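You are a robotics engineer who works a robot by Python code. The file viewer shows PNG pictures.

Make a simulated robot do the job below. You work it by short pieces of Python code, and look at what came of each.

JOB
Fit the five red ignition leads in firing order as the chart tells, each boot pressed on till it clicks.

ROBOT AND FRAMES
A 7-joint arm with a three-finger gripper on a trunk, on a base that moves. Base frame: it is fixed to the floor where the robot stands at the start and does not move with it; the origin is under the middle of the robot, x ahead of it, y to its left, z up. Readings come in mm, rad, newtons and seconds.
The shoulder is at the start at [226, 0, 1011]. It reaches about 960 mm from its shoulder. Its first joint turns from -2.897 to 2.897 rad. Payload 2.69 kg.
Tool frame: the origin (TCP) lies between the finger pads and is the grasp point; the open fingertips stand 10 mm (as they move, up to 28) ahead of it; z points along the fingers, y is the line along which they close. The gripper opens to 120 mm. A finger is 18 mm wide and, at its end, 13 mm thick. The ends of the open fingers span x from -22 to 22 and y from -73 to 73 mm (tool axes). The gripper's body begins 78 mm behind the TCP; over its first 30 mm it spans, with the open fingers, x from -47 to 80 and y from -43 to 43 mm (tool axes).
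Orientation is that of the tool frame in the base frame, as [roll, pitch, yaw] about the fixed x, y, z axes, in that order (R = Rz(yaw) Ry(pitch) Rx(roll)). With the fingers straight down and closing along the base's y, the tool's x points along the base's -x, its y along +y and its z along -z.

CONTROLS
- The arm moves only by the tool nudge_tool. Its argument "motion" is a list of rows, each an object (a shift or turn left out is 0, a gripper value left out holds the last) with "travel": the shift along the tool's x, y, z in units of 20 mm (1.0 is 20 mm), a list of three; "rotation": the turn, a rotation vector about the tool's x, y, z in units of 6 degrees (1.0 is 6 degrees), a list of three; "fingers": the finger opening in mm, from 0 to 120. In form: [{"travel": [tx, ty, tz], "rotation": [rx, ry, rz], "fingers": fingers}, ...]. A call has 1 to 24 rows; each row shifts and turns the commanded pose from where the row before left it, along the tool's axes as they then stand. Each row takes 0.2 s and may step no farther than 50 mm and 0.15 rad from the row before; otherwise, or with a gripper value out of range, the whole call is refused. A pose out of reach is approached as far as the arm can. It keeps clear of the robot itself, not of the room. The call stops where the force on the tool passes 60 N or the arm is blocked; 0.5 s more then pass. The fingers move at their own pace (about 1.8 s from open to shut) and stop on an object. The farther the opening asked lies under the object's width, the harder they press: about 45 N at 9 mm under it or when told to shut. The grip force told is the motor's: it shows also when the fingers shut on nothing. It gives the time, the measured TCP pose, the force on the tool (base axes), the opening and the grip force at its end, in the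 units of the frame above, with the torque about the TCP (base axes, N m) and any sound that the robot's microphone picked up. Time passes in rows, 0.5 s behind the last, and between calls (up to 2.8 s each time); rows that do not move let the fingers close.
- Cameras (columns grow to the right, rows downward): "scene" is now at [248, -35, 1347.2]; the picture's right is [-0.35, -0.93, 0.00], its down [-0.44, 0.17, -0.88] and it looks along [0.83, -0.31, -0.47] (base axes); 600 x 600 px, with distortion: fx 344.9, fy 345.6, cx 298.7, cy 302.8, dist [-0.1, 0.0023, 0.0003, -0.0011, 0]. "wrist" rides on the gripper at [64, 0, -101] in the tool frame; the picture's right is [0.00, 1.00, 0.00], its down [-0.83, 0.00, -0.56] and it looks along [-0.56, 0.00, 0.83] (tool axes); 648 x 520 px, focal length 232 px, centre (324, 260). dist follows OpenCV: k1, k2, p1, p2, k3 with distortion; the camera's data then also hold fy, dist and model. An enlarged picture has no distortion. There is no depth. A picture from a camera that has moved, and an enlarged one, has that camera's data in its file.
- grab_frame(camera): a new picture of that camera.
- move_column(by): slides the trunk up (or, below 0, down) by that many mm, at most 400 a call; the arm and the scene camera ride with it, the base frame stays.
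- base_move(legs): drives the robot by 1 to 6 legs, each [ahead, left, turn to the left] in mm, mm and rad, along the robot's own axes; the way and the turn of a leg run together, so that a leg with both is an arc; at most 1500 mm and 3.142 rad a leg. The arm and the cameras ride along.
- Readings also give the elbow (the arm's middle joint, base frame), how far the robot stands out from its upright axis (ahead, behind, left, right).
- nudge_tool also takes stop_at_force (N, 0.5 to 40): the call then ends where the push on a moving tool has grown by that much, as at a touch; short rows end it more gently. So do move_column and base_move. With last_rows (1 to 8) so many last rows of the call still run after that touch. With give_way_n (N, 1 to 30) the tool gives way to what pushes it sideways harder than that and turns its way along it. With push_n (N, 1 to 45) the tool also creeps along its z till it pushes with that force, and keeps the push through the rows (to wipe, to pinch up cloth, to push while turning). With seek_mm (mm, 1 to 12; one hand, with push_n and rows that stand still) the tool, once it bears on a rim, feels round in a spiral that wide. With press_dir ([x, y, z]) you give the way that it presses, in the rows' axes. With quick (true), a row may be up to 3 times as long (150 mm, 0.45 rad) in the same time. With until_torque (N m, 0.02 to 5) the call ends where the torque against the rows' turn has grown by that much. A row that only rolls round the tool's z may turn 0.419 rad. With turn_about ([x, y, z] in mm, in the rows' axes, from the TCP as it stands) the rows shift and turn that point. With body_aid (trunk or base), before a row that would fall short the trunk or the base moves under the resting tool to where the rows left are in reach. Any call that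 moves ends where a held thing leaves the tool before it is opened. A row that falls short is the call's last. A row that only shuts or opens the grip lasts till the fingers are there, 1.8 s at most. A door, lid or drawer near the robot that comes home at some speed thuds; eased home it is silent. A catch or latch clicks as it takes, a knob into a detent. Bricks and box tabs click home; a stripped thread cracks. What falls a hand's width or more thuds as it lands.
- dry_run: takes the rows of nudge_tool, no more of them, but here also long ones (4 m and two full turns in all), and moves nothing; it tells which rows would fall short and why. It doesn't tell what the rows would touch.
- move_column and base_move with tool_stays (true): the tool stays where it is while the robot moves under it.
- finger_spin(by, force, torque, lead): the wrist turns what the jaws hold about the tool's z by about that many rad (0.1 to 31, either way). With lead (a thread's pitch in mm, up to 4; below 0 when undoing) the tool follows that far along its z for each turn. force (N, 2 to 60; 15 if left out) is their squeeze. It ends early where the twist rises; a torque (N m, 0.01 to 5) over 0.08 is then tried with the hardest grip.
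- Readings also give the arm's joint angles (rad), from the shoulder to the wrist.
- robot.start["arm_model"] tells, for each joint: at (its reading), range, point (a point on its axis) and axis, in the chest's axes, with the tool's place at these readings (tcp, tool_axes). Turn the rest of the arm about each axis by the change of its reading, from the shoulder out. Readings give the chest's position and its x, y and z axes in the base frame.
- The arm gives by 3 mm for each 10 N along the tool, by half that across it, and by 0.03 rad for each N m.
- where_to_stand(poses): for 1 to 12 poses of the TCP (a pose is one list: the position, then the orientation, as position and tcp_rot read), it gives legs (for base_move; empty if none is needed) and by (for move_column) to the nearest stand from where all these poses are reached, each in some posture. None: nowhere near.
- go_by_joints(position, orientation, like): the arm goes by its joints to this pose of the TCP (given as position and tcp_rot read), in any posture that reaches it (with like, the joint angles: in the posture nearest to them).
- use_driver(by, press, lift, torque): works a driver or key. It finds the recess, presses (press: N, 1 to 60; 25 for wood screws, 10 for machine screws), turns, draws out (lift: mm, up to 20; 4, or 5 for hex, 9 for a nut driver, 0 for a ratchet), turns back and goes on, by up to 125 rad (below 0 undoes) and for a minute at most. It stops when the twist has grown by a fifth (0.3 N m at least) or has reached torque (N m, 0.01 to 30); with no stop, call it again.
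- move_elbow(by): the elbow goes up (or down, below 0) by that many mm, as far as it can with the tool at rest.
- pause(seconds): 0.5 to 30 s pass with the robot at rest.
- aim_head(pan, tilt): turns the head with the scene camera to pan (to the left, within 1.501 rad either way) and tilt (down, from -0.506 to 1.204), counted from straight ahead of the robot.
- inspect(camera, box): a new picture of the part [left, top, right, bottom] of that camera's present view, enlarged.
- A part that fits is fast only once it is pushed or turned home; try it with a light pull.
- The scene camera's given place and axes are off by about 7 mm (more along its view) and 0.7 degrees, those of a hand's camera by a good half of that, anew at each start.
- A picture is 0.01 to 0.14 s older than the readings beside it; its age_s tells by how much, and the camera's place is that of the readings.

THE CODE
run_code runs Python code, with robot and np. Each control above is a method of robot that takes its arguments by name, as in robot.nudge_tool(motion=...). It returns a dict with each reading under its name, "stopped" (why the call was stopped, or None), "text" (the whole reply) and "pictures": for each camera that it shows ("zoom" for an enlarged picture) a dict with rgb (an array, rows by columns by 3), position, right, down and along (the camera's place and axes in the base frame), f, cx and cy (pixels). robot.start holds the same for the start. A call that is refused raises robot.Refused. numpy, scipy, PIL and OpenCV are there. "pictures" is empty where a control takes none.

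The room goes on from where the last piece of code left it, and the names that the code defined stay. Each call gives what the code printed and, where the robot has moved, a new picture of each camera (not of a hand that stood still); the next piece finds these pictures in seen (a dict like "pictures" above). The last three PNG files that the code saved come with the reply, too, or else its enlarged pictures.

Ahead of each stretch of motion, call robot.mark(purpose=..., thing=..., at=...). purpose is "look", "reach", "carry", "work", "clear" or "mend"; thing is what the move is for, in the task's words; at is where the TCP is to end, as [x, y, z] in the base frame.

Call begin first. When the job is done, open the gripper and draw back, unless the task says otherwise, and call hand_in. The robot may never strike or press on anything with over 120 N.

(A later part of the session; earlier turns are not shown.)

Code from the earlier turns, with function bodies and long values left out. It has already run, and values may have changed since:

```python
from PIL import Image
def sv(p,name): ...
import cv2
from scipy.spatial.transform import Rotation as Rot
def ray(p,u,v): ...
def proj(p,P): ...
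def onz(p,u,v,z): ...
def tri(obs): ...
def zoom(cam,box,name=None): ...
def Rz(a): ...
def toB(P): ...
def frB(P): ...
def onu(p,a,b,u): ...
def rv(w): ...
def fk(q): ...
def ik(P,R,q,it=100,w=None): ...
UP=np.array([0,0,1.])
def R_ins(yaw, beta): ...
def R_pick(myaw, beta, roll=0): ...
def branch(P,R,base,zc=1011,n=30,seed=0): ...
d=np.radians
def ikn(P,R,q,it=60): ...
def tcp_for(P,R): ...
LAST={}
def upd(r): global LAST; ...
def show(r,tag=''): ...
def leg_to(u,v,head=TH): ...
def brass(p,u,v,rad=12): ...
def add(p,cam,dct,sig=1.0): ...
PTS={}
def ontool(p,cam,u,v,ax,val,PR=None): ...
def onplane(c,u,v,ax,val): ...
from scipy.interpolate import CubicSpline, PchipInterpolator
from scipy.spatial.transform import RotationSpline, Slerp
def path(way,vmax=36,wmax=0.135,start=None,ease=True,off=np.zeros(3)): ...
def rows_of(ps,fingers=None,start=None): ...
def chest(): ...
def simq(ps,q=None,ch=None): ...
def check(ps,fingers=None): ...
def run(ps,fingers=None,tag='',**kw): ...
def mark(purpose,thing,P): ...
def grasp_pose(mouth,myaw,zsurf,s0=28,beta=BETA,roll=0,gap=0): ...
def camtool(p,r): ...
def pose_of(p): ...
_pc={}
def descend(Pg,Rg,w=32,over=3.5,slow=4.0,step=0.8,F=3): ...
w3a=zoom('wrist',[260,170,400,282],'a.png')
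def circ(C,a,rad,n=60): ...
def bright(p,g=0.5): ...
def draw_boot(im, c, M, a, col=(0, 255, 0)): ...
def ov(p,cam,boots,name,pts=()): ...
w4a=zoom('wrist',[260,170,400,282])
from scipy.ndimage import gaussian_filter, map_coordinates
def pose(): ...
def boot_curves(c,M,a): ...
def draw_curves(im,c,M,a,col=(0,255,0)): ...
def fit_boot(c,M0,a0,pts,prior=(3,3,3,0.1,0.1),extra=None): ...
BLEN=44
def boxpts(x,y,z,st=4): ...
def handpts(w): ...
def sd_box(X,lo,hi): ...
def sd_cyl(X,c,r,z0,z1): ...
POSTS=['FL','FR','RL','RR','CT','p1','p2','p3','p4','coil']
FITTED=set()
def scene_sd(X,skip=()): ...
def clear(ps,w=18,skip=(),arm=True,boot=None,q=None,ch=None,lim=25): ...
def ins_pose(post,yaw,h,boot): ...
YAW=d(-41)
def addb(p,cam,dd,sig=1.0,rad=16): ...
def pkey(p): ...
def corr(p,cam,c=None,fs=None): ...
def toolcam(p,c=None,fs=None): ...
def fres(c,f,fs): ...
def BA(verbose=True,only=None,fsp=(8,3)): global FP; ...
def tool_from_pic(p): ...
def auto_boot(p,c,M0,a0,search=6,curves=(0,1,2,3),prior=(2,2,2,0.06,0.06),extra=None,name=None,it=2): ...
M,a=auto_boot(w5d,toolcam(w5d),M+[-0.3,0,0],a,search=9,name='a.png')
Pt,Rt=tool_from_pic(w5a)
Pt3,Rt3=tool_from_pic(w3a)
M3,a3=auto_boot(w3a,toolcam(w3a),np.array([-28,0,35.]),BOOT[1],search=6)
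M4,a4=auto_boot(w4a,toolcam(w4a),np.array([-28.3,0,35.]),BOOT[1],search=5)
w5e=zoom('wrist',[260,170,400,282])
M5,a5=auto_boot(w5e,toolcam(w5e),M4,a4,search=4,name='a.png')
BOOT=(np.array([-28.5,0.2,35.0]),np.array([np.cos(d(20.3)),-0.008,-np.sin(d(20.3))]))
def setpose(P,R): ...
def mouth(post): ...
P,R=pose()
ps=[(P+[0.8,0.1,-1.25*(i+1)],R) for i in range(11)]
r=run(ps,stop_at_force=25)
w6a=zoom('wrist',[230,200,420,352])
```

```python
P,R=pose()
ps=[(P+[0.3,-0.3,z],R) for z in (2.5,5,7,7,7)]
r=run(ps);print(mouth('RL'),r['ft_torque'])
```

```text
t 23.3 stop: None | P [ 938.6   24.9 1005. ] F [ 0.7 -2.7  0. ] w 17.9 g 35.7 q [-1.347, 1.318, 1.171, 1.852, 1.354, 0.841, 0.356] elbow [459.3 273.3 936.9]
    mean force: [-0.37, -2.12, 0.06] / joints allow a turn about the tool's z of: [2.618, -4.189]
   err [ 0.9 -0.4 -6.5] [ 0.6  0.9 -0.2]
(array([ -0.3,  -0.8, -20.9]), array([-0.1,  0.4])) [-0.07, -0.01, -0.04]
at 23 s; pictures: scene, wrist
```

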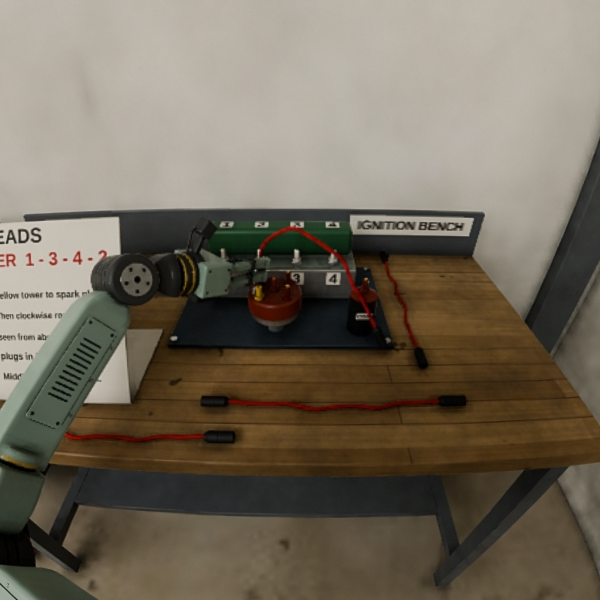

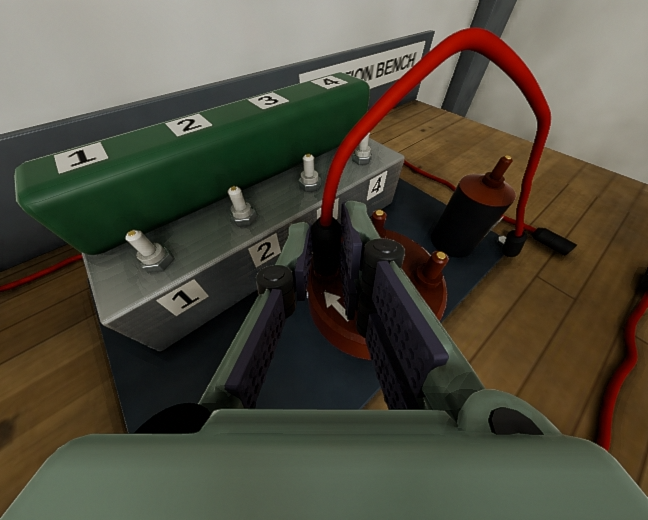

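```python
P,R=pose()
ps=[(P+[0,-0.4,z],R) for z in (1.2,2.3,2.3,2.3)]
r=run(ps);print(mouth('RL'),r['ft_torque'])
W7=seen['wrist']
w7a=zoom('wrist',[460,190,580,286]);Image.fromarray(bright(w7a,0.6)).save('a.png');s7a=zoom('scene',[330,280,430,380]);Image.fromarray(bright(s7a,0.6)).save('b.png')
```

```text
t 24.2 stop: None | P [ 939.    25.5 1005.6] F [ 1.3 -2.  -4.2] w 17.9 g 35.8 q [-1.347, 1.321, 1.171, 1.854, 1.356, 0.843, 0.351] elbow [459.2 271.5 935. ]
    mean force: [1.08, -2.58, -4.02] / joints allow a turn about the tool's z of: [2.618, -4.189]
   err [ 0.4  1.  -1.7] [0.1 0.1 0.1]
(array([  0.1,  -0.1, -20.4]), array([0. , 0.3])) [0.0, 0.0, -0.01]
at 24 s; pictures: scene, wrist, a.png, b.png
```

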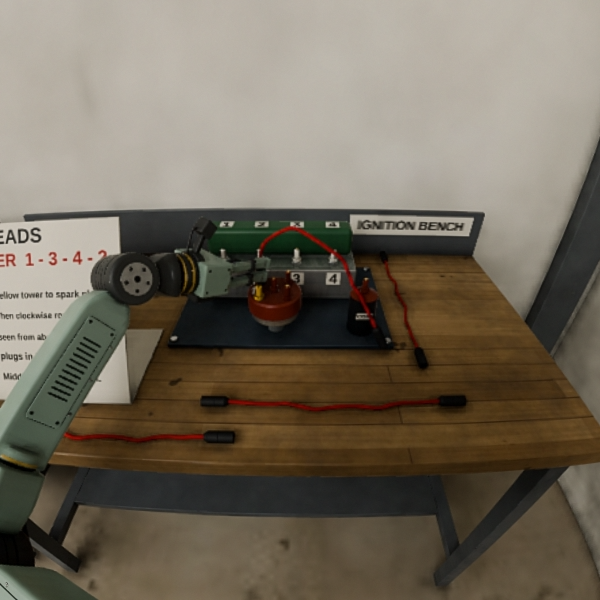

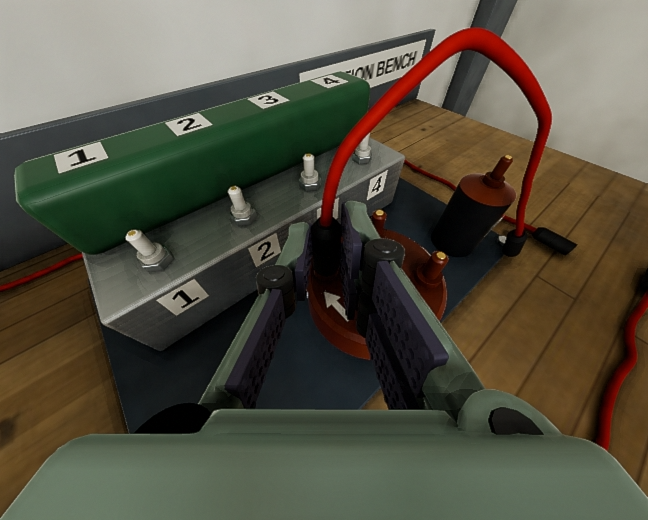

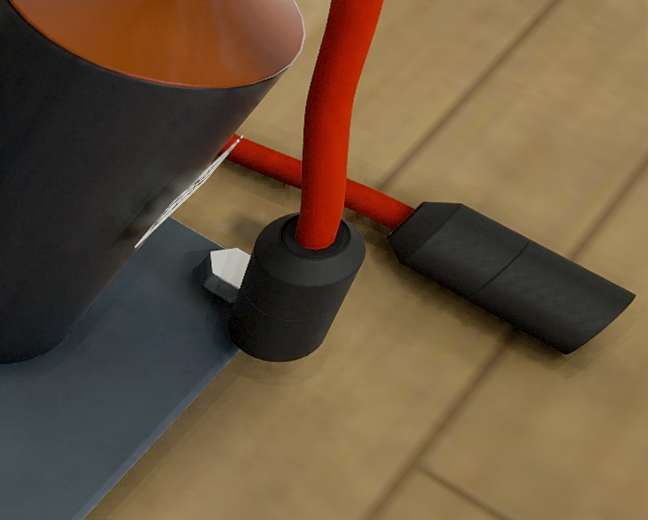

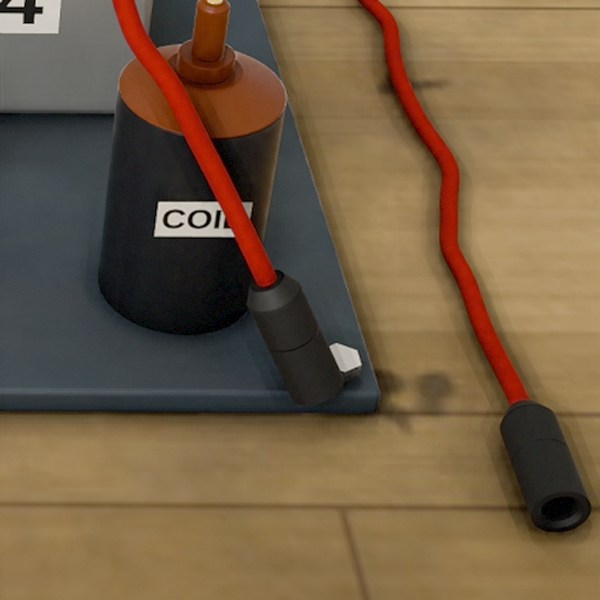

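```python
FITTED.add('RL')
E,e1=tri([(corr(w7a,'w'),316,235),(corr(s7a,'s'),266,282)]);Mm,e2=tri([(corr(w7a,'w'),275,322),(corr(s7a,'s'),317,385)])
a=(E-Mm);print(E,e1,Mm,e2,np.linalg.norm(a),a/np.linalg.norm(a)*100)
def bootB(beta,s0=27,zb=18): 
    a=np.array([np.cos(beta),0,-np.sin(beta)]);return (np.array([0,0,zb])-a*s0,a)
for be in(25,35,45):
    for y in(-10,0,10,20):
        print(be,y,end=' ');clear([ins_pose('p3',d(y),-21,bootB(d(be)))],24,skip=['p3'],q=[-0.7,1.7,1.6,1.8,2.4,1.3,-1.6],lim=30)
```

```text
[ 878.9 -201.3  914.8] [1.0, 1.0] [ 871.9 -221.2  877.3] [0.8, 0.8] 43.04669763091975 [16.3 46.3 87.1]
25 -10 clear: [(0.5, 'body', 'RL', 0), (7.1, 'body', 'CT', 0), (13.9, 'body', 'RR', 0), (14.5, 'fing', 'block', 0), (16.1, 'body', 'FR', 0), (16.6, 'fing', 'RL', 0), (20.9, 'body', 'FL', 0), (24.7, 'fing', 'RR', 0), (24.8, 'fing', 'cover', 0)]
  ik ok True min margin [1.83, 0.36, 1.03, 0.73, 0.6, 1.28, 1.92] end [-1.03, 1.8, 1.54, 1.83, 2.26, 0.73, -1.08] elbow [ 559.  220. 1095.]
25 0 clear: [(10.0, 'body', 'CT', 0), (14.2, 'body', 'RR', 0), (14.4, 'body', 'RL', 0), (14.5, 'fing', 'block', 0), (15.9, 'body', 'FR', 0), (23.7, 'fing', 'cover', 0), (25.4, 'fing', 'RL', 0), (28.3, 'flange', 'FR', 0), (28.8, 'body', 'cap', 0)]
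  ik ok True min margin [1.9, 0.36, 1.04, 0.71, 0.47, 1.05, 1.73] end [-0.96, 1.8, 1.53, 1.86, 2.39, 0.96, -1.27] elbow [ 578.  204. 1094.]
25 10 clear: [(14.1, 'body', 'RR', 0), (14.5, 'fing', 'block', 0), (17.4, 'body', 'FR', 0), (19.4, 'fing', 'cover', 0), (26.9, 'body', 'CT', 0), (28.8, 'body', 'cap', 0)]
  ik ok True min margin [1.99, 0.35, 1.02, 0.73, 0.42, 0.84, 1.58] end [-0.87, 1.82, 1.55, 1.84, 2.44, 1.17, -1.42] elbow [ 601.  181. 1100.]
25 20 clear: [(14.5, 'fing', 'block', 0), (15.5, 'body', 'RR', 0), (15.8, 'fing', 'cover', 0), (29.0, 'body', 'cap', 0)]
  ik ok True min margin [2.09, 0.33, 0.99, 0.78, 0.41, 0.65, 1.47] end [-0.77, 1.84, 1.57, 1.78, 2.45, 1.35, -1.54] elbow [ 624.  153. 1106.]
35 -10 clear: [(0.8, 'body', 'RL', 0), (15.1, 'fing', 'block', 0), (23.5, 'fing', 'cover', 0), (23.7, 'fing', 'RL', 0), (27.5, 'body', 'CT', 0), (27.7, 'body', 'RR', 0)]
  ik ok True min margin [1.88, 0.33, 1.08, 0.84, 0.91, 1.15, 2.17] end [-0.98, 1.83, 1.49, 1.72, 1.95, 0.85, -0.83] elbow [ 572.  205. 1108.]
35 0 clear: [(15.1, 'fing', 'block', 0), (19.4, 'body', 'RL', 0), (21.1, 'fing', 'cover', 0), (27.6, 'body', 'CT', 0), (28.2, 'body', 'RR', 0), (28.7, 'fing', 'RL', 0)]
  ik ok True min margin [1.94, 0.33, 1.08, 0.82, 0.77, 0.98, 1.93] end [-0.92, 1.83, 1.48, 1.74, 2.1, 1.02, -1.07] elbow [ 588.  191. 1108.]
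35 10 clear: [(15.1, 'fing', 'block', 0), (16.9, 'fing', 'cover', 0)]
  ik ok True min margin [2.02, 0.32, 1.07, 0.84, 0.68, 0.81, 1.75] end [-0.84, 1.85, 1.5, 1.73, 2.18, 1.19, -1.25] elbow [ 607.  170. 1111.]
35 20 clear: [(13.4, 'fing', 'cover', 0), (15.1, 'fing', 'block', 0)]
  ik ok True min margin [2.11, 0.31, 1.05, 0.89, 0.64, 0.65, 1.61] end [-0.75, 1.86, 1.52, 1.68, 2.22, 1.36, -1.39] elbow [ 626.  145. 1114.]
45 -10 clear: [(13.5, 'body', 'RL', 0), (16.4, 'fing', 'block', 0), (21.6, 'fing', 'cover', 0)]
  ik ok True min margin [1.97, 0.32, 1.12, 0.99, 1.12, 0.98, 2.36] end [-0.9, 1.84, 1.44, 1.58, 1.74, 1.03, -0.64] elbow [ 593.  185. 1112.]
45 0 clear: [(16.4, 'fing', 'block', 0), (19.1, 'fing', 'cover', 0), (22.6, 'body', 'RL', 0)]
  ik ok True min margin [2.01, 0.31, 1.12, 0.97, 1.0, 0.87, 2.12] end [-0.85, 1.85, 1.45, 1.59, 1.87, 1.14, -0.88] elbow [ 603.  172. 1116.]
45 10 clear: [(15.0, 'fing', 'cover', 0), (16.4, 'fing', 'block', 0)]
  ik ok True min margin [2.08, 0.3, 1.1, 0.99, 0.91, 0.75, 1.92] end [-0.78, 1.87, 1.46, 1.58, 1.95, 1.26, -1.08] elbow [ 617.  154. 1119.]
45 20 clear: [(11.6, 'fing', 'cover', 0), (16.4, 'fing', 'block', 0)]
  ik ok True min margin [2.16, 0.29, 1.09, 1.03, 0.85, 0.62, 1.76] end [-0.71, 1.87, 1.48, 1.54, 2.01, 1.39, -1.24] elbow [ 633.  133. 1120.]
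at 24 s; pictures: none, as the robot has not moved
```

```python
def scene_sd(X,skip=()):
    o={}
    o['bench']=sd_box(X,[622,-600,800],[1290,1500,862]);o['back']=sd_box(X,[1262,-600,800],[1300,1500,1000])
    o['plate']=sd_box(X,[872,-244,850],[1172,196,871]);o['block']=sd_box(X,[1030,-188,860],[1160,156,945]);o['cover']=sd_box(X,[1098,-180,900],[1160,148,1012])
    o['bolt']=np.minimum(sd_cyl(X,PTS['bFR'],7,860,876.5),sd_cyl(X,PTS['bFL'],7,860,876.5))
    o['cap']=sd_cyl(X,PTS['CT'],51,905,960.5);o['shaft']=sd_cyl(X,PTS['CT'],16,860,910);o['coilb']=sd_cyl(X,PTS['coil'],26,860,956)
    e=np.array([0.485,0,0.875]);n=np.array([-0.875,0,0.485]);Y=X-np.array([744,0,863]);o['chart']=sd_box(np.c_[Y@e,X[:,1],Y@n],[0,218,-4],[312,670,0])
    for k in POSTS:
        if k in skip: continue
        p=PTS[k];o[k]=np.minimum(np.minimum(sd_cyl(X,p,5.5,940,p[2]-2.5),sd_cyl(X,p,3.5,940,p[2])),sd_cyl(X,p,9.3,940,p[2]-21))
        if k in FITTED: o[k]=np.minimum(sd_cyl(X,p,9,940,p[2]+18),sd_cyl(X,p,4,940,p[2]+40))
    for k,(W,rad) in WIRES.items():
        if k not in skip: o[k]=cKDTree(W).query(X)[0]-rad
    return o
from scipy.spatial import cKDTree
WIRES={}
def air_grasp(M,a,fyaw,beta,s0=27,zb=18):
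    h=np.array([np.cos(fyaw),np.sin(fyaw),0]);f=h-(h@a)*a;f/=np.linalg.norm(f)
    z=f*np.cos(beta)-a*np.sin(beta);x=a*np.cos(beta)+f*np.sin(beta);R=np.c_[x,np.cross(z,x),z]
    return M+a*s0-z*zb,R
a2=a/np.linalg.norm(a);M2=Mm.copy()
for be in(30,35):
    for y in(-10,10,30,50):
        g=air_grasp(M2,a2,d(y),d(be));print(be,y,g[1][:,2].round(2)*100,end=' ');clear([g],34,q=[-0.6,1.7,1.6,1.8,1.8,1.3,-1.6],lim=30)
```

```text
30 -10 [ 76. -41. -50.] clear: [(3.8, 'fing', 'plate', 0), (9.2, 'fing', 'coilb', 0), (12.8, 'fing', 'bench', 0), (16.4, 'fing', 'bolt', 0)]
  ik ok True min margin [1.8, 0.55, 1.03, 0.2, 0.44, 1.09, 1.27] end [-1.07, 1.62, 1.54, 2.37, 2.42, 0.92, -1.73] elbow [ 555.  234. 1029.]
30 10 [ 76. -18. -62.] clear: [(4.7, 'fing', 'plate', 0), (13.5, 'fing', 'bolt', 0), (13.7, 'fing', 'bench', 0), (17.2, 'fing', 'coilb', 0)]
  ik ok True min margin [1.98, 0.37, 1.05, 0.25, 0.6, 0.79, 0.98] end [-0.89, 1.79, 1.52, 2.32, 2.27, 1.22, -2.02] elbow [ 599.  186. 1091.]
30 30 [ 67.   7. -74.] clear: [(10.1, 'fing', 'coilb', 0), (10.8, 'fing', 'bolt', 0), (11.4, 'fing', 'plate', 0), (16.3, 'fing', 'bench', 0)]
  ik ok True min margin [2.18, 0.27, 1.05, 0.41, 0.84, 0.53, 0.8] end [-0.69, 1.89, 1.52, 2.16, 2.02, 1.48, -2.2] elbow [ 636.  125. 1126.]
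30 50 [ 47.  31. -83.] clear: [(3.4, 'fing', 'coilb', 0), (8.5, 'fing', 'bolt', 0), (14.0, 'fing', 'plate', 0), (20.6, 'fing', 'bench', 0)]
  ik ok True min margin [2.38, 0.24, 1.0, 0.67, 1.08, 0.3, 0.68] end [-0.48, 1.92, 1.56, 1.9, 1.78, 1.71, -2.32] elbow [ 664.   62. 1135.]
35 -10 [ 71. -44. -56.] clear: [(3.7, 'fing', 'plate', 0), (9.1, 'fing', 'coilb', 0), (12.7, 'fing', 'bench', 0), (18.0, 'fing', 'bolt', 0)]
  ik ok True min margin [1.8, 0.53, 1.06, 0.25, 0.62, 1.12, 1.39] end [-1.07, 1.64, 1.5, 2.32, 2.24, 0.89, -1.61] elbow [ 554.  234. 1037.]
35 10 [ 70. -21. -68.] clear: [(4.8, 'fing', 'plate', 0), (13.7, 'fing', 'bench', 0), (15.0, 'fing', 'bolt', 0), (17.2, 'fing', 'coilb', 0)]
  ik ok True min margin [1.96, 0.4, 1.09, 0.29, 0.72, 0.83, 1.09] end [-0.9, 1.77, 1.48, 2.27, 2.14, 1.18, -1.91] elbow [ 595.  192. 1085.]
35 30 [ 62.   2. -79.] clear: [(9.8, 'fing', 'coilb', 0), (12.1, 'fing', 'bolt', 0), (12.1, 'fing', 'plate', 0), (16.4, 'fing', 'bench', 0)]
  ik ok True min margin [2.15, 0.3, 1.09, 0.44, 0.92, 0.57, 0.88] end [-0.72, 1.87, 1.48, 2.13, 1.94, 1.44, -2.12] elbow [ 631.  136. 1119.]
35 50 [ 43.  24. -87.] clear: [(3.1, 'fing', 'coilb', 0), (9.8, 'fing', 'bolt', 0), (15.3, 'fing', 'plate', 0), (20.8, 'fing', 'bench', 0)]
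  ik ok True min margin [2.34, 0.26, 1.04, 0.68, 1.13, 0.34, 0.73] end [-0.52, 1.91, 1.52, 1.88, 1.73, 1.67, -2.27] elbow [ 661.   75. 1131.]
at 24 s; pictures: none, as the robot has not moved
```

```python
WIRES['C']=(CubicSpline(np.arange(6),[[956.4,10.5,1010],[950,-5,1050],[925,-60,1068],[900,-130,1020],[885,-175,960],E])(np.linspace(0,5,80)),4)
G2=air_grasp(M2,a2,d(20),d(35));pre=(G2[0]-G2[1][:,2]*48,G2[1])
P,R=pose();Rm=Slerp([0,1],Rot.from_matrix([R,pre[1]]))
ps=path([(P-R[:,2]*28+UP*6,R),(np.array([865,30,1030.]),Rm(0.15).as_matrix()),(np.array([815,-90,1005.]),Rm(0.6).as_matrix()),pre],vmax=30,wmax=0.125)
ps=[(P+[0,0,-2],R)]+ps
fg=[24,24,24,24,26]+[36]*(len(ps)-5)
check(ps,fg);clear(ps[1:],26,skip=['RL'],lim=35);clear(ps[5:],36,lim=35)
for p,R_ in ps: print(p,end='')
```

```text
15 rows; model ok True end q [-0.87  1.91  1.38  2.28  1.93  1.32 -2.05] elbow [ 593.  172. 1138.] wrist [ 674. -180. 1122.]
every row is in reach
clear: [(6.2, 'fing', 'FL', 0), (6.7, 'fing', 'C', 0), (12.7, 'fing', 'CT', 0), (23.2, 'fing', 'cap', 0), (32.2, 'wrist', 'chart', 0)]
  ik ok True min margin [1.27, 0.25, 1.19, 0.12, 0.92, 0.68, 0.95] end [-0.87, 1.91, 1.38, 2.28, 1.93, 1.32, -2.05] elbow [ 593.  172. 1138.]
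clear: [(22.1, 'fing', 'C', 8), (33.4, 'fing', 'FL', 0)]
  ik ok True min margin [1.28, 0.26, 1.2, 0.12, 0.91, 0.67, 0.96] end [-0.87, 1.9, 1.37, 2.28, 1.93, 1.34, -2.05] elbow [ 594.  173. 1134.]
[ 939.    25.5 1003.6][ 931.2   35.9 1013.7][ 907.7   41.8 1024.2][ 880.7   36.1 1028.8][ 858.4   25.  1029.7][ 842.5    4.2 1026.7][ 830.5  -20.6 1021.9][ 821.8  -46.5 1016.2][ 816.2  -73.1 1009.7][ 815.   -99.9 1001.9][ 815.7 -125.9  991.7][ 817.9 -151.   979.5][ 822.5 -175.   966.1][ 828.3 -193.5  954.9][ 831.9 -202.4  949.2]
at 24 s; pictures: scene, wrist
```

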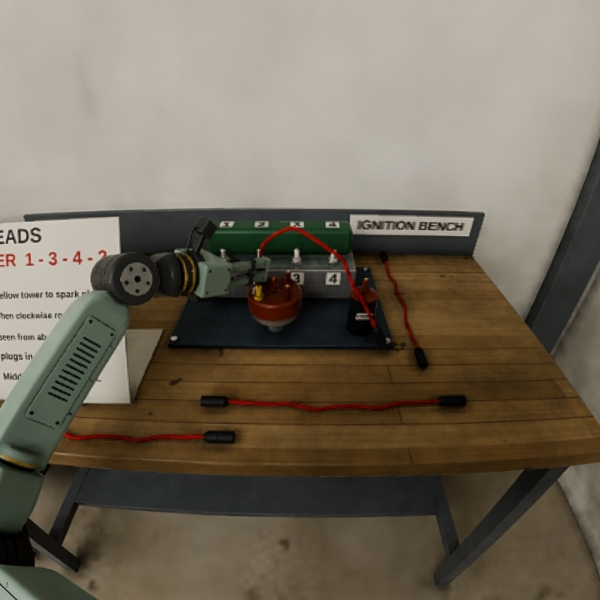

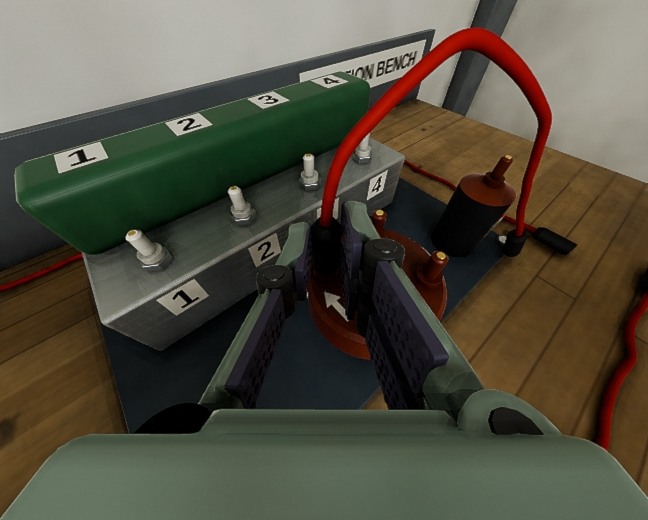

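```python
def release(dz=-2,w=24):
    P,R=pose()
    rows=rows_of([(P+[0,0,dz],R)])+[dict(fingers=w)]
    r=robot.nudge_tool(motion=rows);show(r,'release');return r
mark('clear','first lead boot on the rear-left tower',P-R[:,2]*28)
release()
P,R=pose()
ps=path([(P-R[:,2]*28+UP*6,R),(np.array([868,30,1030.]),Rm(0.15).as_matrix()),(np.array([822,-90,1005.]),Rm(0.6).as_matrix()),pre],vmax=30,wmax=0.125)
mark('reach','first lead, free boot',G2[0])
r=run(ps,[24,24,24,26]+[36]*(len(ps)-4))
w8a=zoom('wrist',[250,150,410,278]);Image.fromarray(bright(w8a,0.6)).save('a.png');s8a=zoom('scene',[330,280,430,380]);Image.fromarray(bright(s8a,0.6)).save('b.png')
```

```text
release t 24.9 stop: None | P [ 938.3   26.3 1005.2] F [0.4 1.  0.1] w 23.6 g 0.0 q [-1.351, 1.321, 1.171, 1.855, 1.356, 0.843, 0.349] elbow [459.2 271.5 935. ]
    joints allow a turn about the tool's z of: [2.618, -4.189]
 t 28.0 stop: None | P [ 830.2 -203.8  948. ] F [-0.3  0.4  1.1] w 36.2 g 0.2 q [-0.852, 1.838, 1.353, 2.29, 1.963, 1.395, -2.026] elbow [ 602.8  174.9 1113.7]
    joints allow a turn about the tool's z of: [5.061, -1.396]
   err [-1.7 -1.4 -1.2] [ 0.2 -0.1 -0.3]
at 28 s; pictures: scene, wrist, a.png, b.png
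```

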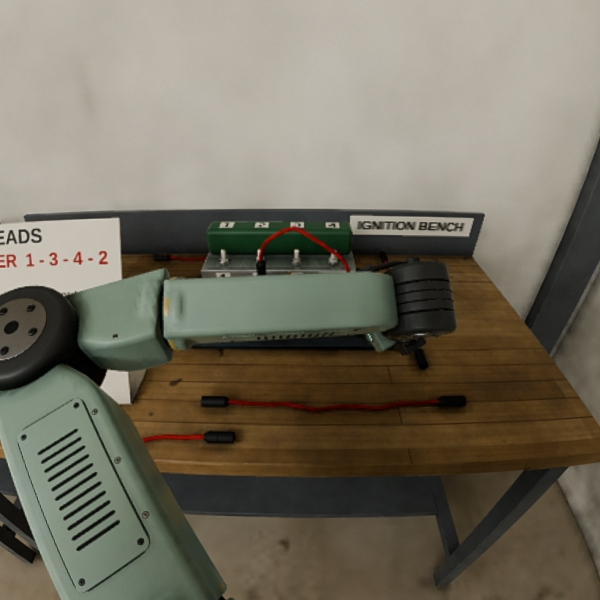

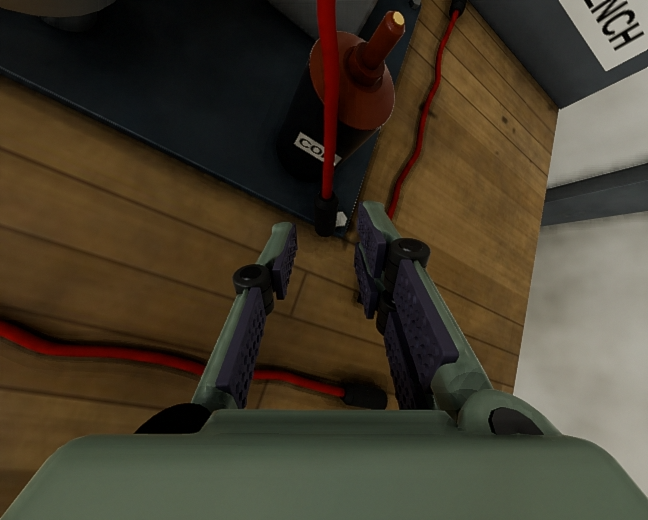

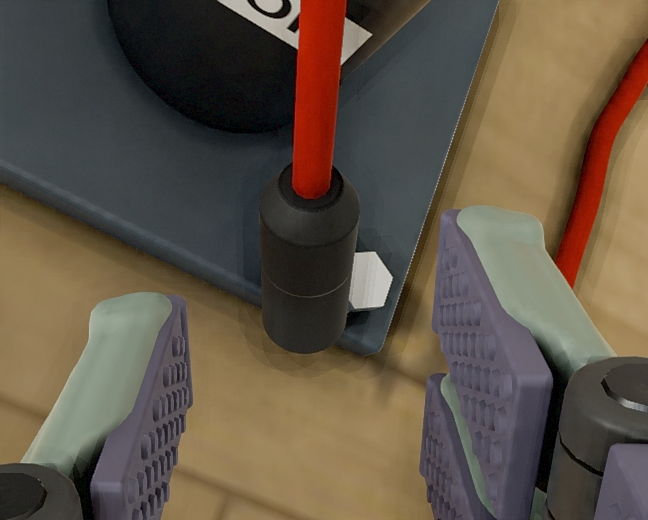

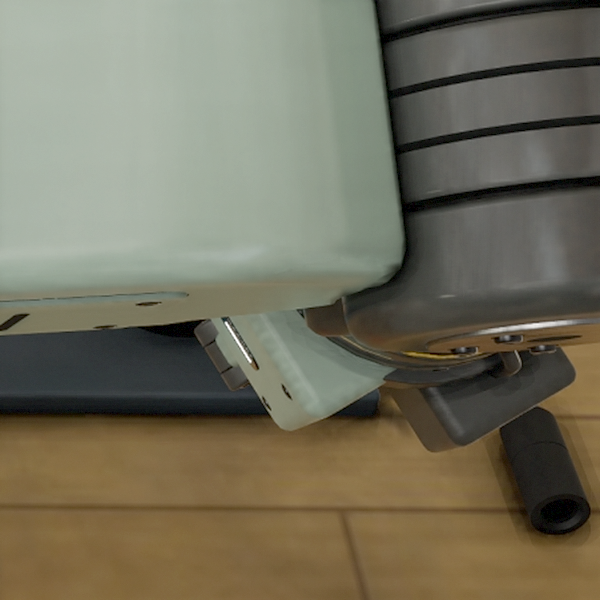

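```python
W8=seen['wrist']
w8b=zoom('wrist',[350,0,450,80]);Image.fromarray(bright(w8b,0.7)).save('b.png');print(proj(corr(w8b,'w'),PTS['coil']),proj(corr(w8a,'w'),PTS['bFR']))
c=corr(w8a,'w');print(proj(c,M2),proj(c,M2+44*a2))
M8,a8=auto_boot(w8a,c,M2,a2,search=10,curves=(0,1,2),prior=(3,3,3,.1,.1),it=2)
M8,a8=auto_boot(w8a,c,M8,a8,search=4,prior=(3,3,3,.1,.1),name='a.png');print(M8,a8*100)
M7,a7=auto_boot(w7a,corr(w7a,'w'),M2,a2,search=10,curves=(0,1,2),prior=(3,3,3,.1,.1),name='c.png');print(M7,a7*100)
print(tri([(c,*proj(c,M8)),(corr(w7a,'w'),*proj(corr(w7a,'w'),M7))]),tri([(c,311,187),(corr(w7a,'w'),316,235),(corr(s7a,'s'),266,282)]))
```

```text
[285.5 115.9] [352.1 278.7]
[299.8 312.5] [299.1 183.6]
boot fit n [10, 0, 11, 0, 0] rms 0.33 sd [0.6 0.8 2.1] [4.5 2.1]
boot fit n [9, 0, 11, 10, 0] rms 0.31 sd [0.4 0.5 1.5] [0.4 0. ]
[ 871.6 -222.4  877.2] [18.7 45.7 87. ]
boot fit n [14, 11, 14, 0, 0] rms 0.22 sd [0.1 1.4 1.1] [1.1 2. ]
[ 871.4 -223.6  875.5] [19.2 42.  88.7]
(array([ 871.7, -222.5,  876.4]), [0.2, 0.2]) (array([ 879.3, -202.2,  914.6]), [1.2, 0.6, 1.7])
at 28 s; pictures: b.png, a.png, c.png
```

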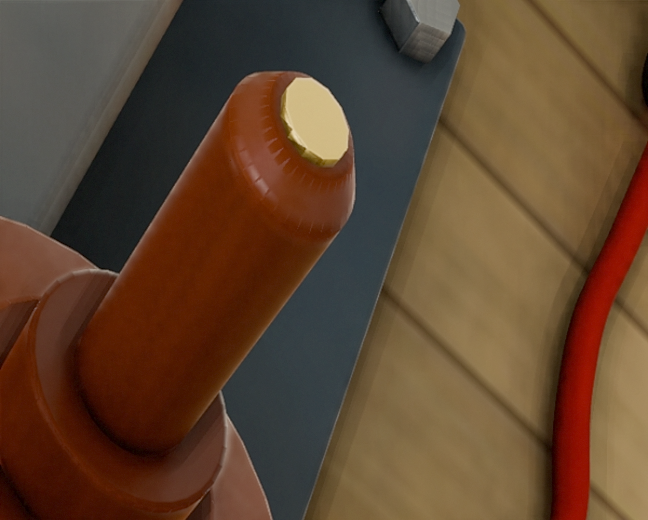

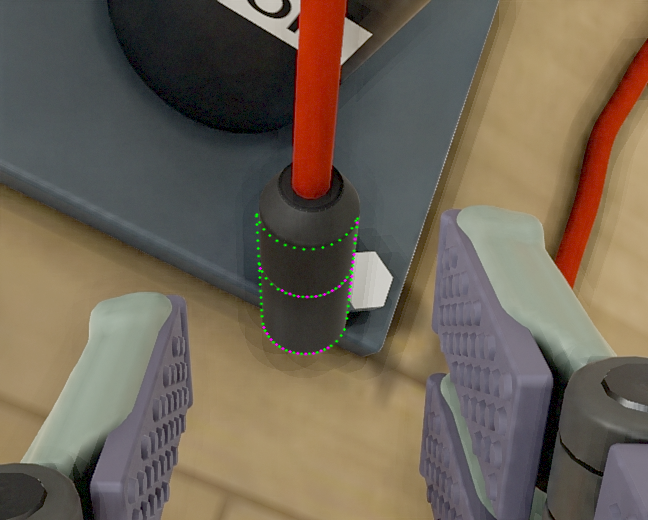

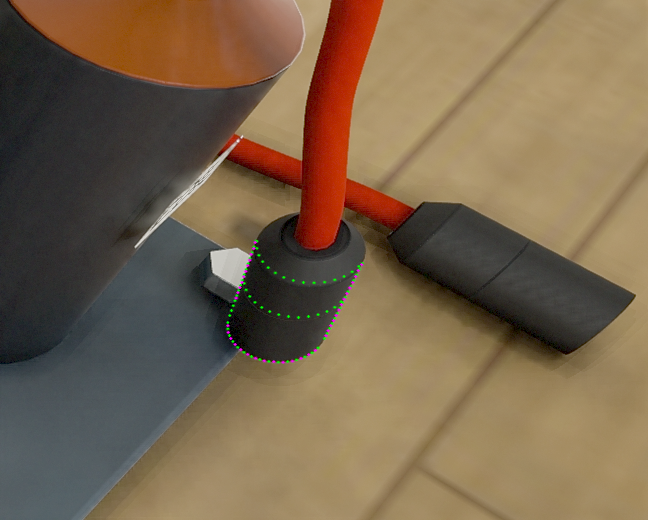

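```python
add(w8b,'w',dict(coil=(317,121)),2);add(w8a,'w',dict(bFR=(366,279)),4)
M2=np.array([871.7,-222.7,876.6]);a2=np.array([.185,.44,.88]);a2/=np.linalg.norm(a2)
G2=air_grasp(M2,a2,d(20),d(35),s0=26,zb=17)
ps=path([G2],vmax=14);clear(ps,36,skip=['C'])
r=run(ps,36)
w9a=zoom('wrist',[260,180,400,292]);Image.fromarray(bright(w9a,0.6)).save('a.png')
P9,R9=pose();M9,a9=auto_boot(w9a,toolcam(w9a),(M2-P9)@R9,a2@R9,search=10,curves=(0,1,2),prior=(1.5,1.5,1.5,.04,.04));print((M2-P9)@R9,M9,np.degrees(np.arcsin(a9[1:])))
if abs(M9[1])<4:
    r=robot.nudge_tool(motion=[dict(fingers=8)]);show(r)
    w9b=zoom('wrist',[260,180,400,292]);Image.fromarray(bright(w9b,0.6)).save('b.png')
```

```text
clear: [(6.6, 'fing', 'plate', 4), (11.9, 'fing', 'bolt', 4), (13.2, 'fing', 'bench', 4), (15.6, 'fing', 'coilb', 4)]
  ik ok True min margin [2.02, 0.33, 1.1, 0.29, 0.83, 0.62, 0.98] end [-0.78, 1.8, 1.47, 2.19, 2.03, 1.35, -1.99] elbow [ 621.  159. 1098.]
 t 29.5 stop: None | P [ 866.8 -207.8  912.4] F [ 0.3  0.3 -0.5] w 36.2 g 0.1 q [-0.791, 1.798, 1.464, 2.185, 2.032, 1.349, -1.981] elbow [ 619.5  161.4 1096.8]
    joints allow a turn about the tool's z of: [5.061, -1.571]
   err [1.4 2.2 0.2] [-0.1  0.1  0.1]
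boot fit n [3, 0, 9, 0, 0] rms 1.0 sd [0.9 0.1 1.2] [0.5 2.2]
[-23.4   1.3  31.3] [-22.6  -0.4  30.7] [  4.  -36.5]
 t 30.4 stop: None | P [ 866.6 -207.8  912.3] F [-0.3  0.2  0. ] w 18.1 g 34.3 q [-0.791, 1.798, 1.464, 2.187, 2.032, 1.349, -1.981] elbow [ 619.5  161.4 1096.8]
    mean force: [0.03, -0.04, -0.05] / joints allow a turn about the tool's z of: [5.061, -1.571]
at 30 s; pictures: scene, wrist, a.png, b.png
```

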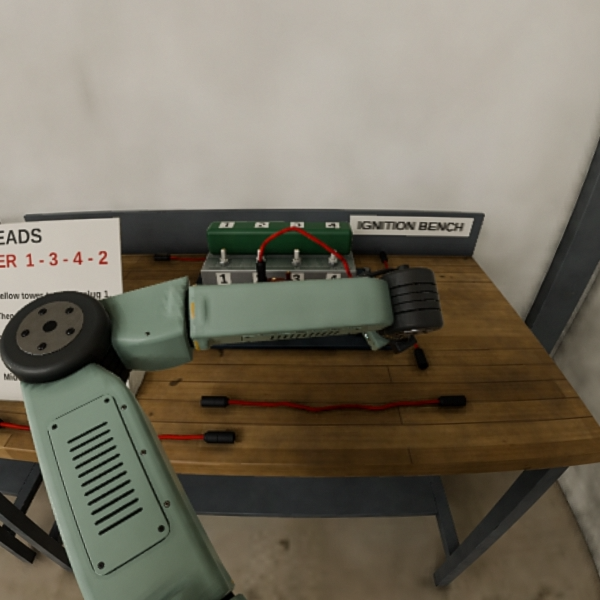

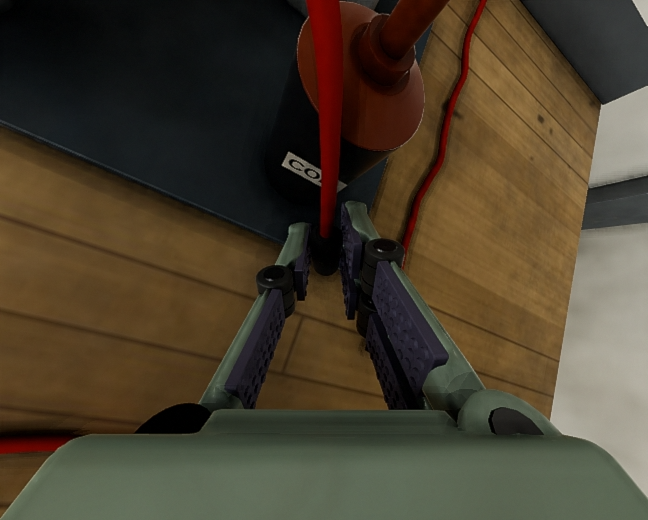

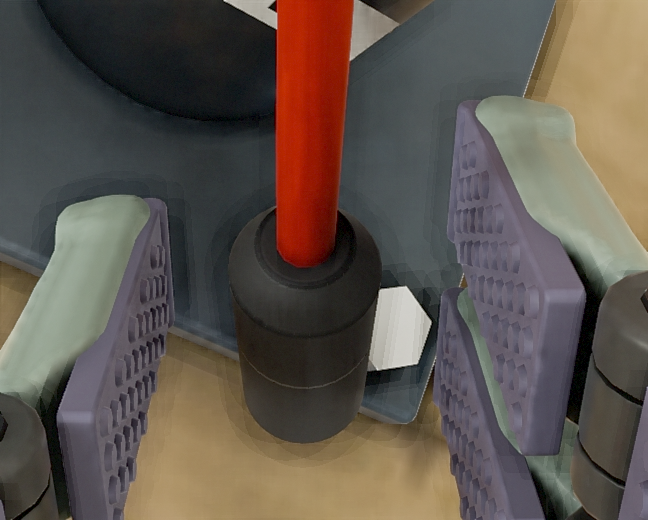

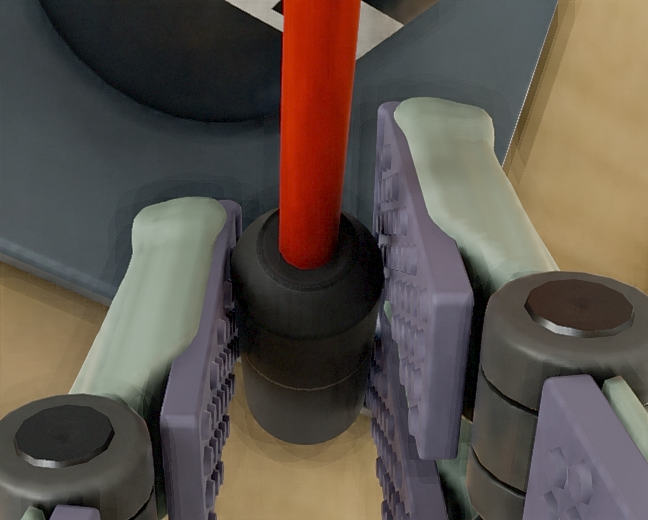

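```python
def auto_boot(p,c,M0,a0,search=6,curves=(0,1,2,3),prior=(2,2,2,0.06,0.06),extra=None,name=None,it=2,thr=0.04):
    im=np.sqrt(np.asarray(p['rgb']).astype(float));im=gaussian_filter(im,(0.9,0.9,0))
    M,a=M0,a0
    for k in range(it):
        pts=[]
        for ci,cu in enumerate(boot_curves(c,M,a)):
            if ci not in curves: continue
            x=proj(c,cu)
            for j in range(1,len(x)-1,2):
                t=x[j+1]-x[j-1];t/=np.linalg.norm(t);n=np.array([-t[1],t[0]])
                if ci!=3 and n@(x[j]-proj(c,M+a*20))<0: n=-n
                ss=np.arange(-search,search+.01,.25)
                v=np.array([np.mean([map_coordinates(im[:,:,ch],(x[j]+o*t+np.outer(ss,n)).T[::-1],order=1) for o in(-1.5,0,1.5)],0) for ch in range(3)])
                if ci!=3: g=np.linalg.norm(np.gradient(v,axis=1),axis=0)/np.sqrt(3)
                else: g=np.abs(np.gradient(np.gradient(gaussian_filter(v.mean(0),2))))*12
                i=g.argmax()
                if g[i]>thr and 0<i<len(ss)-1: pts.append((ci,*(x[j]+ss[i]*n)))
        keep=pts
        for _ in range(3):
            M,a,e,sd=fit_boot(c,M0,a0,keep,prior,extra)
            keep=[q for q,ee in zip(keep,e) if abs(ee)<max(0.9,2.5*np.median(np.abs(e)))]
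        M,a,e,sd=fit_boot(c,M0,a0,keep,prior,extra);search=max(3,search/2)
    if name:
        o=bright(p,0.5);draw_curves(o,c,M,a)
        for _,u,v in keep: cv2.circle(o,(int(u*16),int(v*16)),14,(255,0,255),-1,cv2.LINE_AA,4)
        for x in proj(c,circ(M+a*BLEN,a,5.9,24)): cv2.circle(o,tuple((x*16).astype(int)),12,(0,255,255),-1,cv2.LINE_AA,4)
        Image.fromarray(o).save(name)
    print('boot fit n',[sum(q[0]==k for q in keep) for k in range(5)],'rms',np.sqrt((e**2).mean()).round(2),'sd',sd[:3].round(1),np.degrees(sd[3:]).round(1))
    return M,a
def ang(a): return np.degrees(np.arcsin(a[1:]))
c=toolcam(w9a)
M9,a9,e,sd=fit_boot(c,(M2-P9)@R9,a2@R9,[(0,229,270),(0,243,390),(0,382,270),(0,367,380),(2,303,442),(2,262,427),(2,345,427),(3,305,388),(3,255,371),(4,305,337)]);print(M9,ang(a9),e)
M9,a9=auto_boot(w9a,c,M9,a9,search=5,name='a.png');print(M9,ang(a9))
M9b,a9b=auto_boot(w9b,toolcam(w9b),M9,a9,search=5,name='b.png');print(M9b,ang(a9b))
M3,a3=auto_boot(w3a,toolcam(w3a),np.array([-28,0,35.]),BOOT[1],search=5,name='c.png');print(M3,ang(a3))
```

```text
[-24.2  -0.4  32.8] [ -0.2 -34.1] [ 1.3 -0.6 -0.7  1.4 -0.9 -0.2 -0.5  0.7  2.  -0.9]
boot fit n [14, 11, 14, 12, 0] rms 0.22 sd [0.3 0.  0.4] [0.1 0.2]
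[-24.4  -0.5  33. ] [ -0.2 -34. ]
boot fit n [5, 13, 14, 12, 0] rms 0.28 sd [0.4 0.1 0.5] [0.1 0.2]
[-24.4  -0.3  32.6] [ -0.3 -34.1]
boot fit n [14, 13, 14, 11, 0] rms 0.23 sd [0.3 0.  0.4] [0.1 0.2]
[-28.2  -0.3  35.5] [ -0.3 -20.5]
at 30 s; pictures: a.png, b.png, c.png
```

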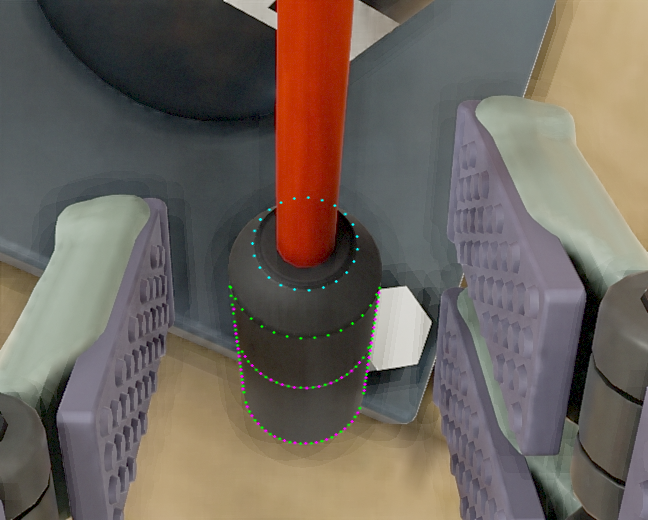

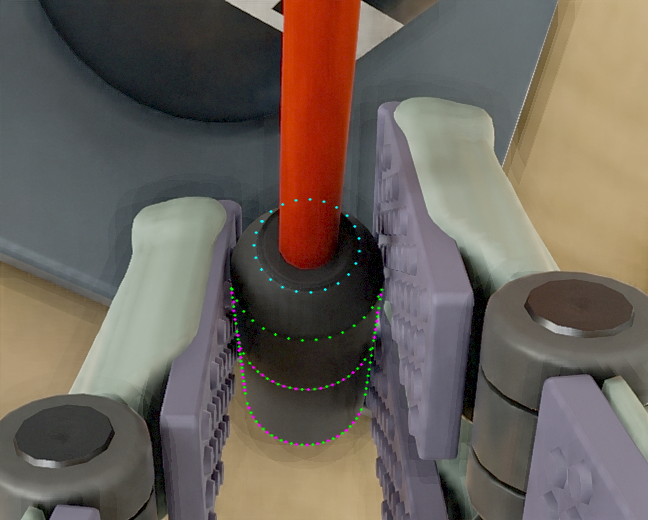

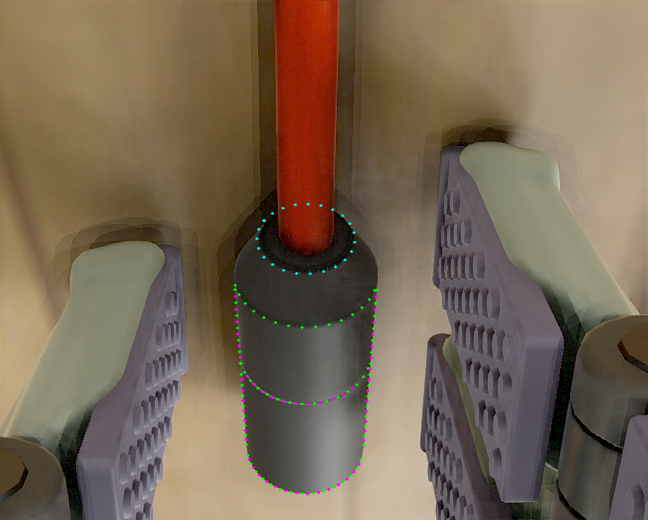

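```python
def unit(v): v=np.asarray(v,float);return v/np.linalg.norm(v)
BOOT=(np.array([-24.2,-0.3,32.5]),unit([np.cos(d(34.1)),-0.005,-np.sin(d(34.1))]))
WIRES.pop('C',None)
YAW=d(15);Ph,Rh=ins_pose('p3',YAW,16,BOOT)
P,R=pose();Rm=Slerp([0,1],Rot.from_matrix([R,Rh]))
def at_mouth(M,R): return (np.array(M,float)-R@BOOT[0],R)
ps=path([at_mouth([866,-208,915],Rm(0.1).as_matrix()),at_mouth([880,-160,995],Rm(0.55).as_matrix()),at_mouth([970,-105,1018],Rm(0.9).as_matrix()),at_mouth([1035,-66,1010],Rh),(Ph,Rh)],vmax=28,wmax=0.12)
check(ps);clear(ps,18,boot=BOOT)
mark('carry','first lead boot to spark plug 3',ins_pose('p3',YAW,-21,BOOT)[0])
r=run(ps)
W10=seen_w=robot.grab_frame(camera='wrist')['pictures']['wrist']
w10a=zoom('wrist',[260,190,400,302]);Image.fromarray(bright(w10a,0.6)).save('a.png')
for k in POSTS: print(k,proj(corr(W10,'w'),PTS[k]),proj(corr(w10a,'w'),PTS[k]))
```

```text
14 rows; model ok True end q [-0.79  1.96  1.52  1.67  2.11  1.23 -1.31] elbow [ 607.  149. 1150.] wrist [ 858. -110. 1166.]
every row is in reach
clear: [(8.8, 'fing', 'coilb', 1), (15.9, 'boot', 'bolt', 0), (16.0, 'boot', 'p3', 13), (16.5, 'boot', 'plate', 0), (21.3, 'boot', 'coilb', 0), (22.2, 'fing', 'p3', 13), (22.9, 'fing', 'plate', 0), (23.3, 'fing', 'bolt', 0), (24.0, 'fing', 'coil', 2)]
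  ik ok True min margin [1.97, 0.13, 1.04, 0.38, 0.75, 0.54, 1.04] end [-0.79, 1.96, 1.52, 1.67, 2.11, 1.23, -1.31] elbow [ 607.  149. 1150.]
 t 33.6 stop: None | P [1046.8  -58.2 1035.8] F [ 0.1 -0.9 -0.2] w 18.1 g 38.7 q [-0.782, 1.827, 1.403, 1.669, 2.208, 1.346, -1.229] elbow [ 621.1  155.  1108.3]
    joints allow a turn about the tool's z of: [4.363, -2.269]
   err [0.4 1.5 1.4] [ 0.3  0.1 -0. ]
FL [131.7 505.2] [-593.6 1459.8]
FR [219.7 542. ] [-186.4 1630.1]
RL [179.5 398.6] [-372.6  966.1]
RR [257.4 426. ] [ -12.3 1092.9]
CT [197.8 463.6] [-288.1 1267.1]
p1 [145.4 225.2] [-530.5  163.7]
p2 [232.5 248. ] [-127.2  269.2]
p3 [328.2 273. ] [315.6 384.9]
p4 [433.7 300.6] [804.1 512.6]
coil [520.3 585. ] [1204.9 1829.2]
at 34 s; pictures: scene, wrist, a.png
```

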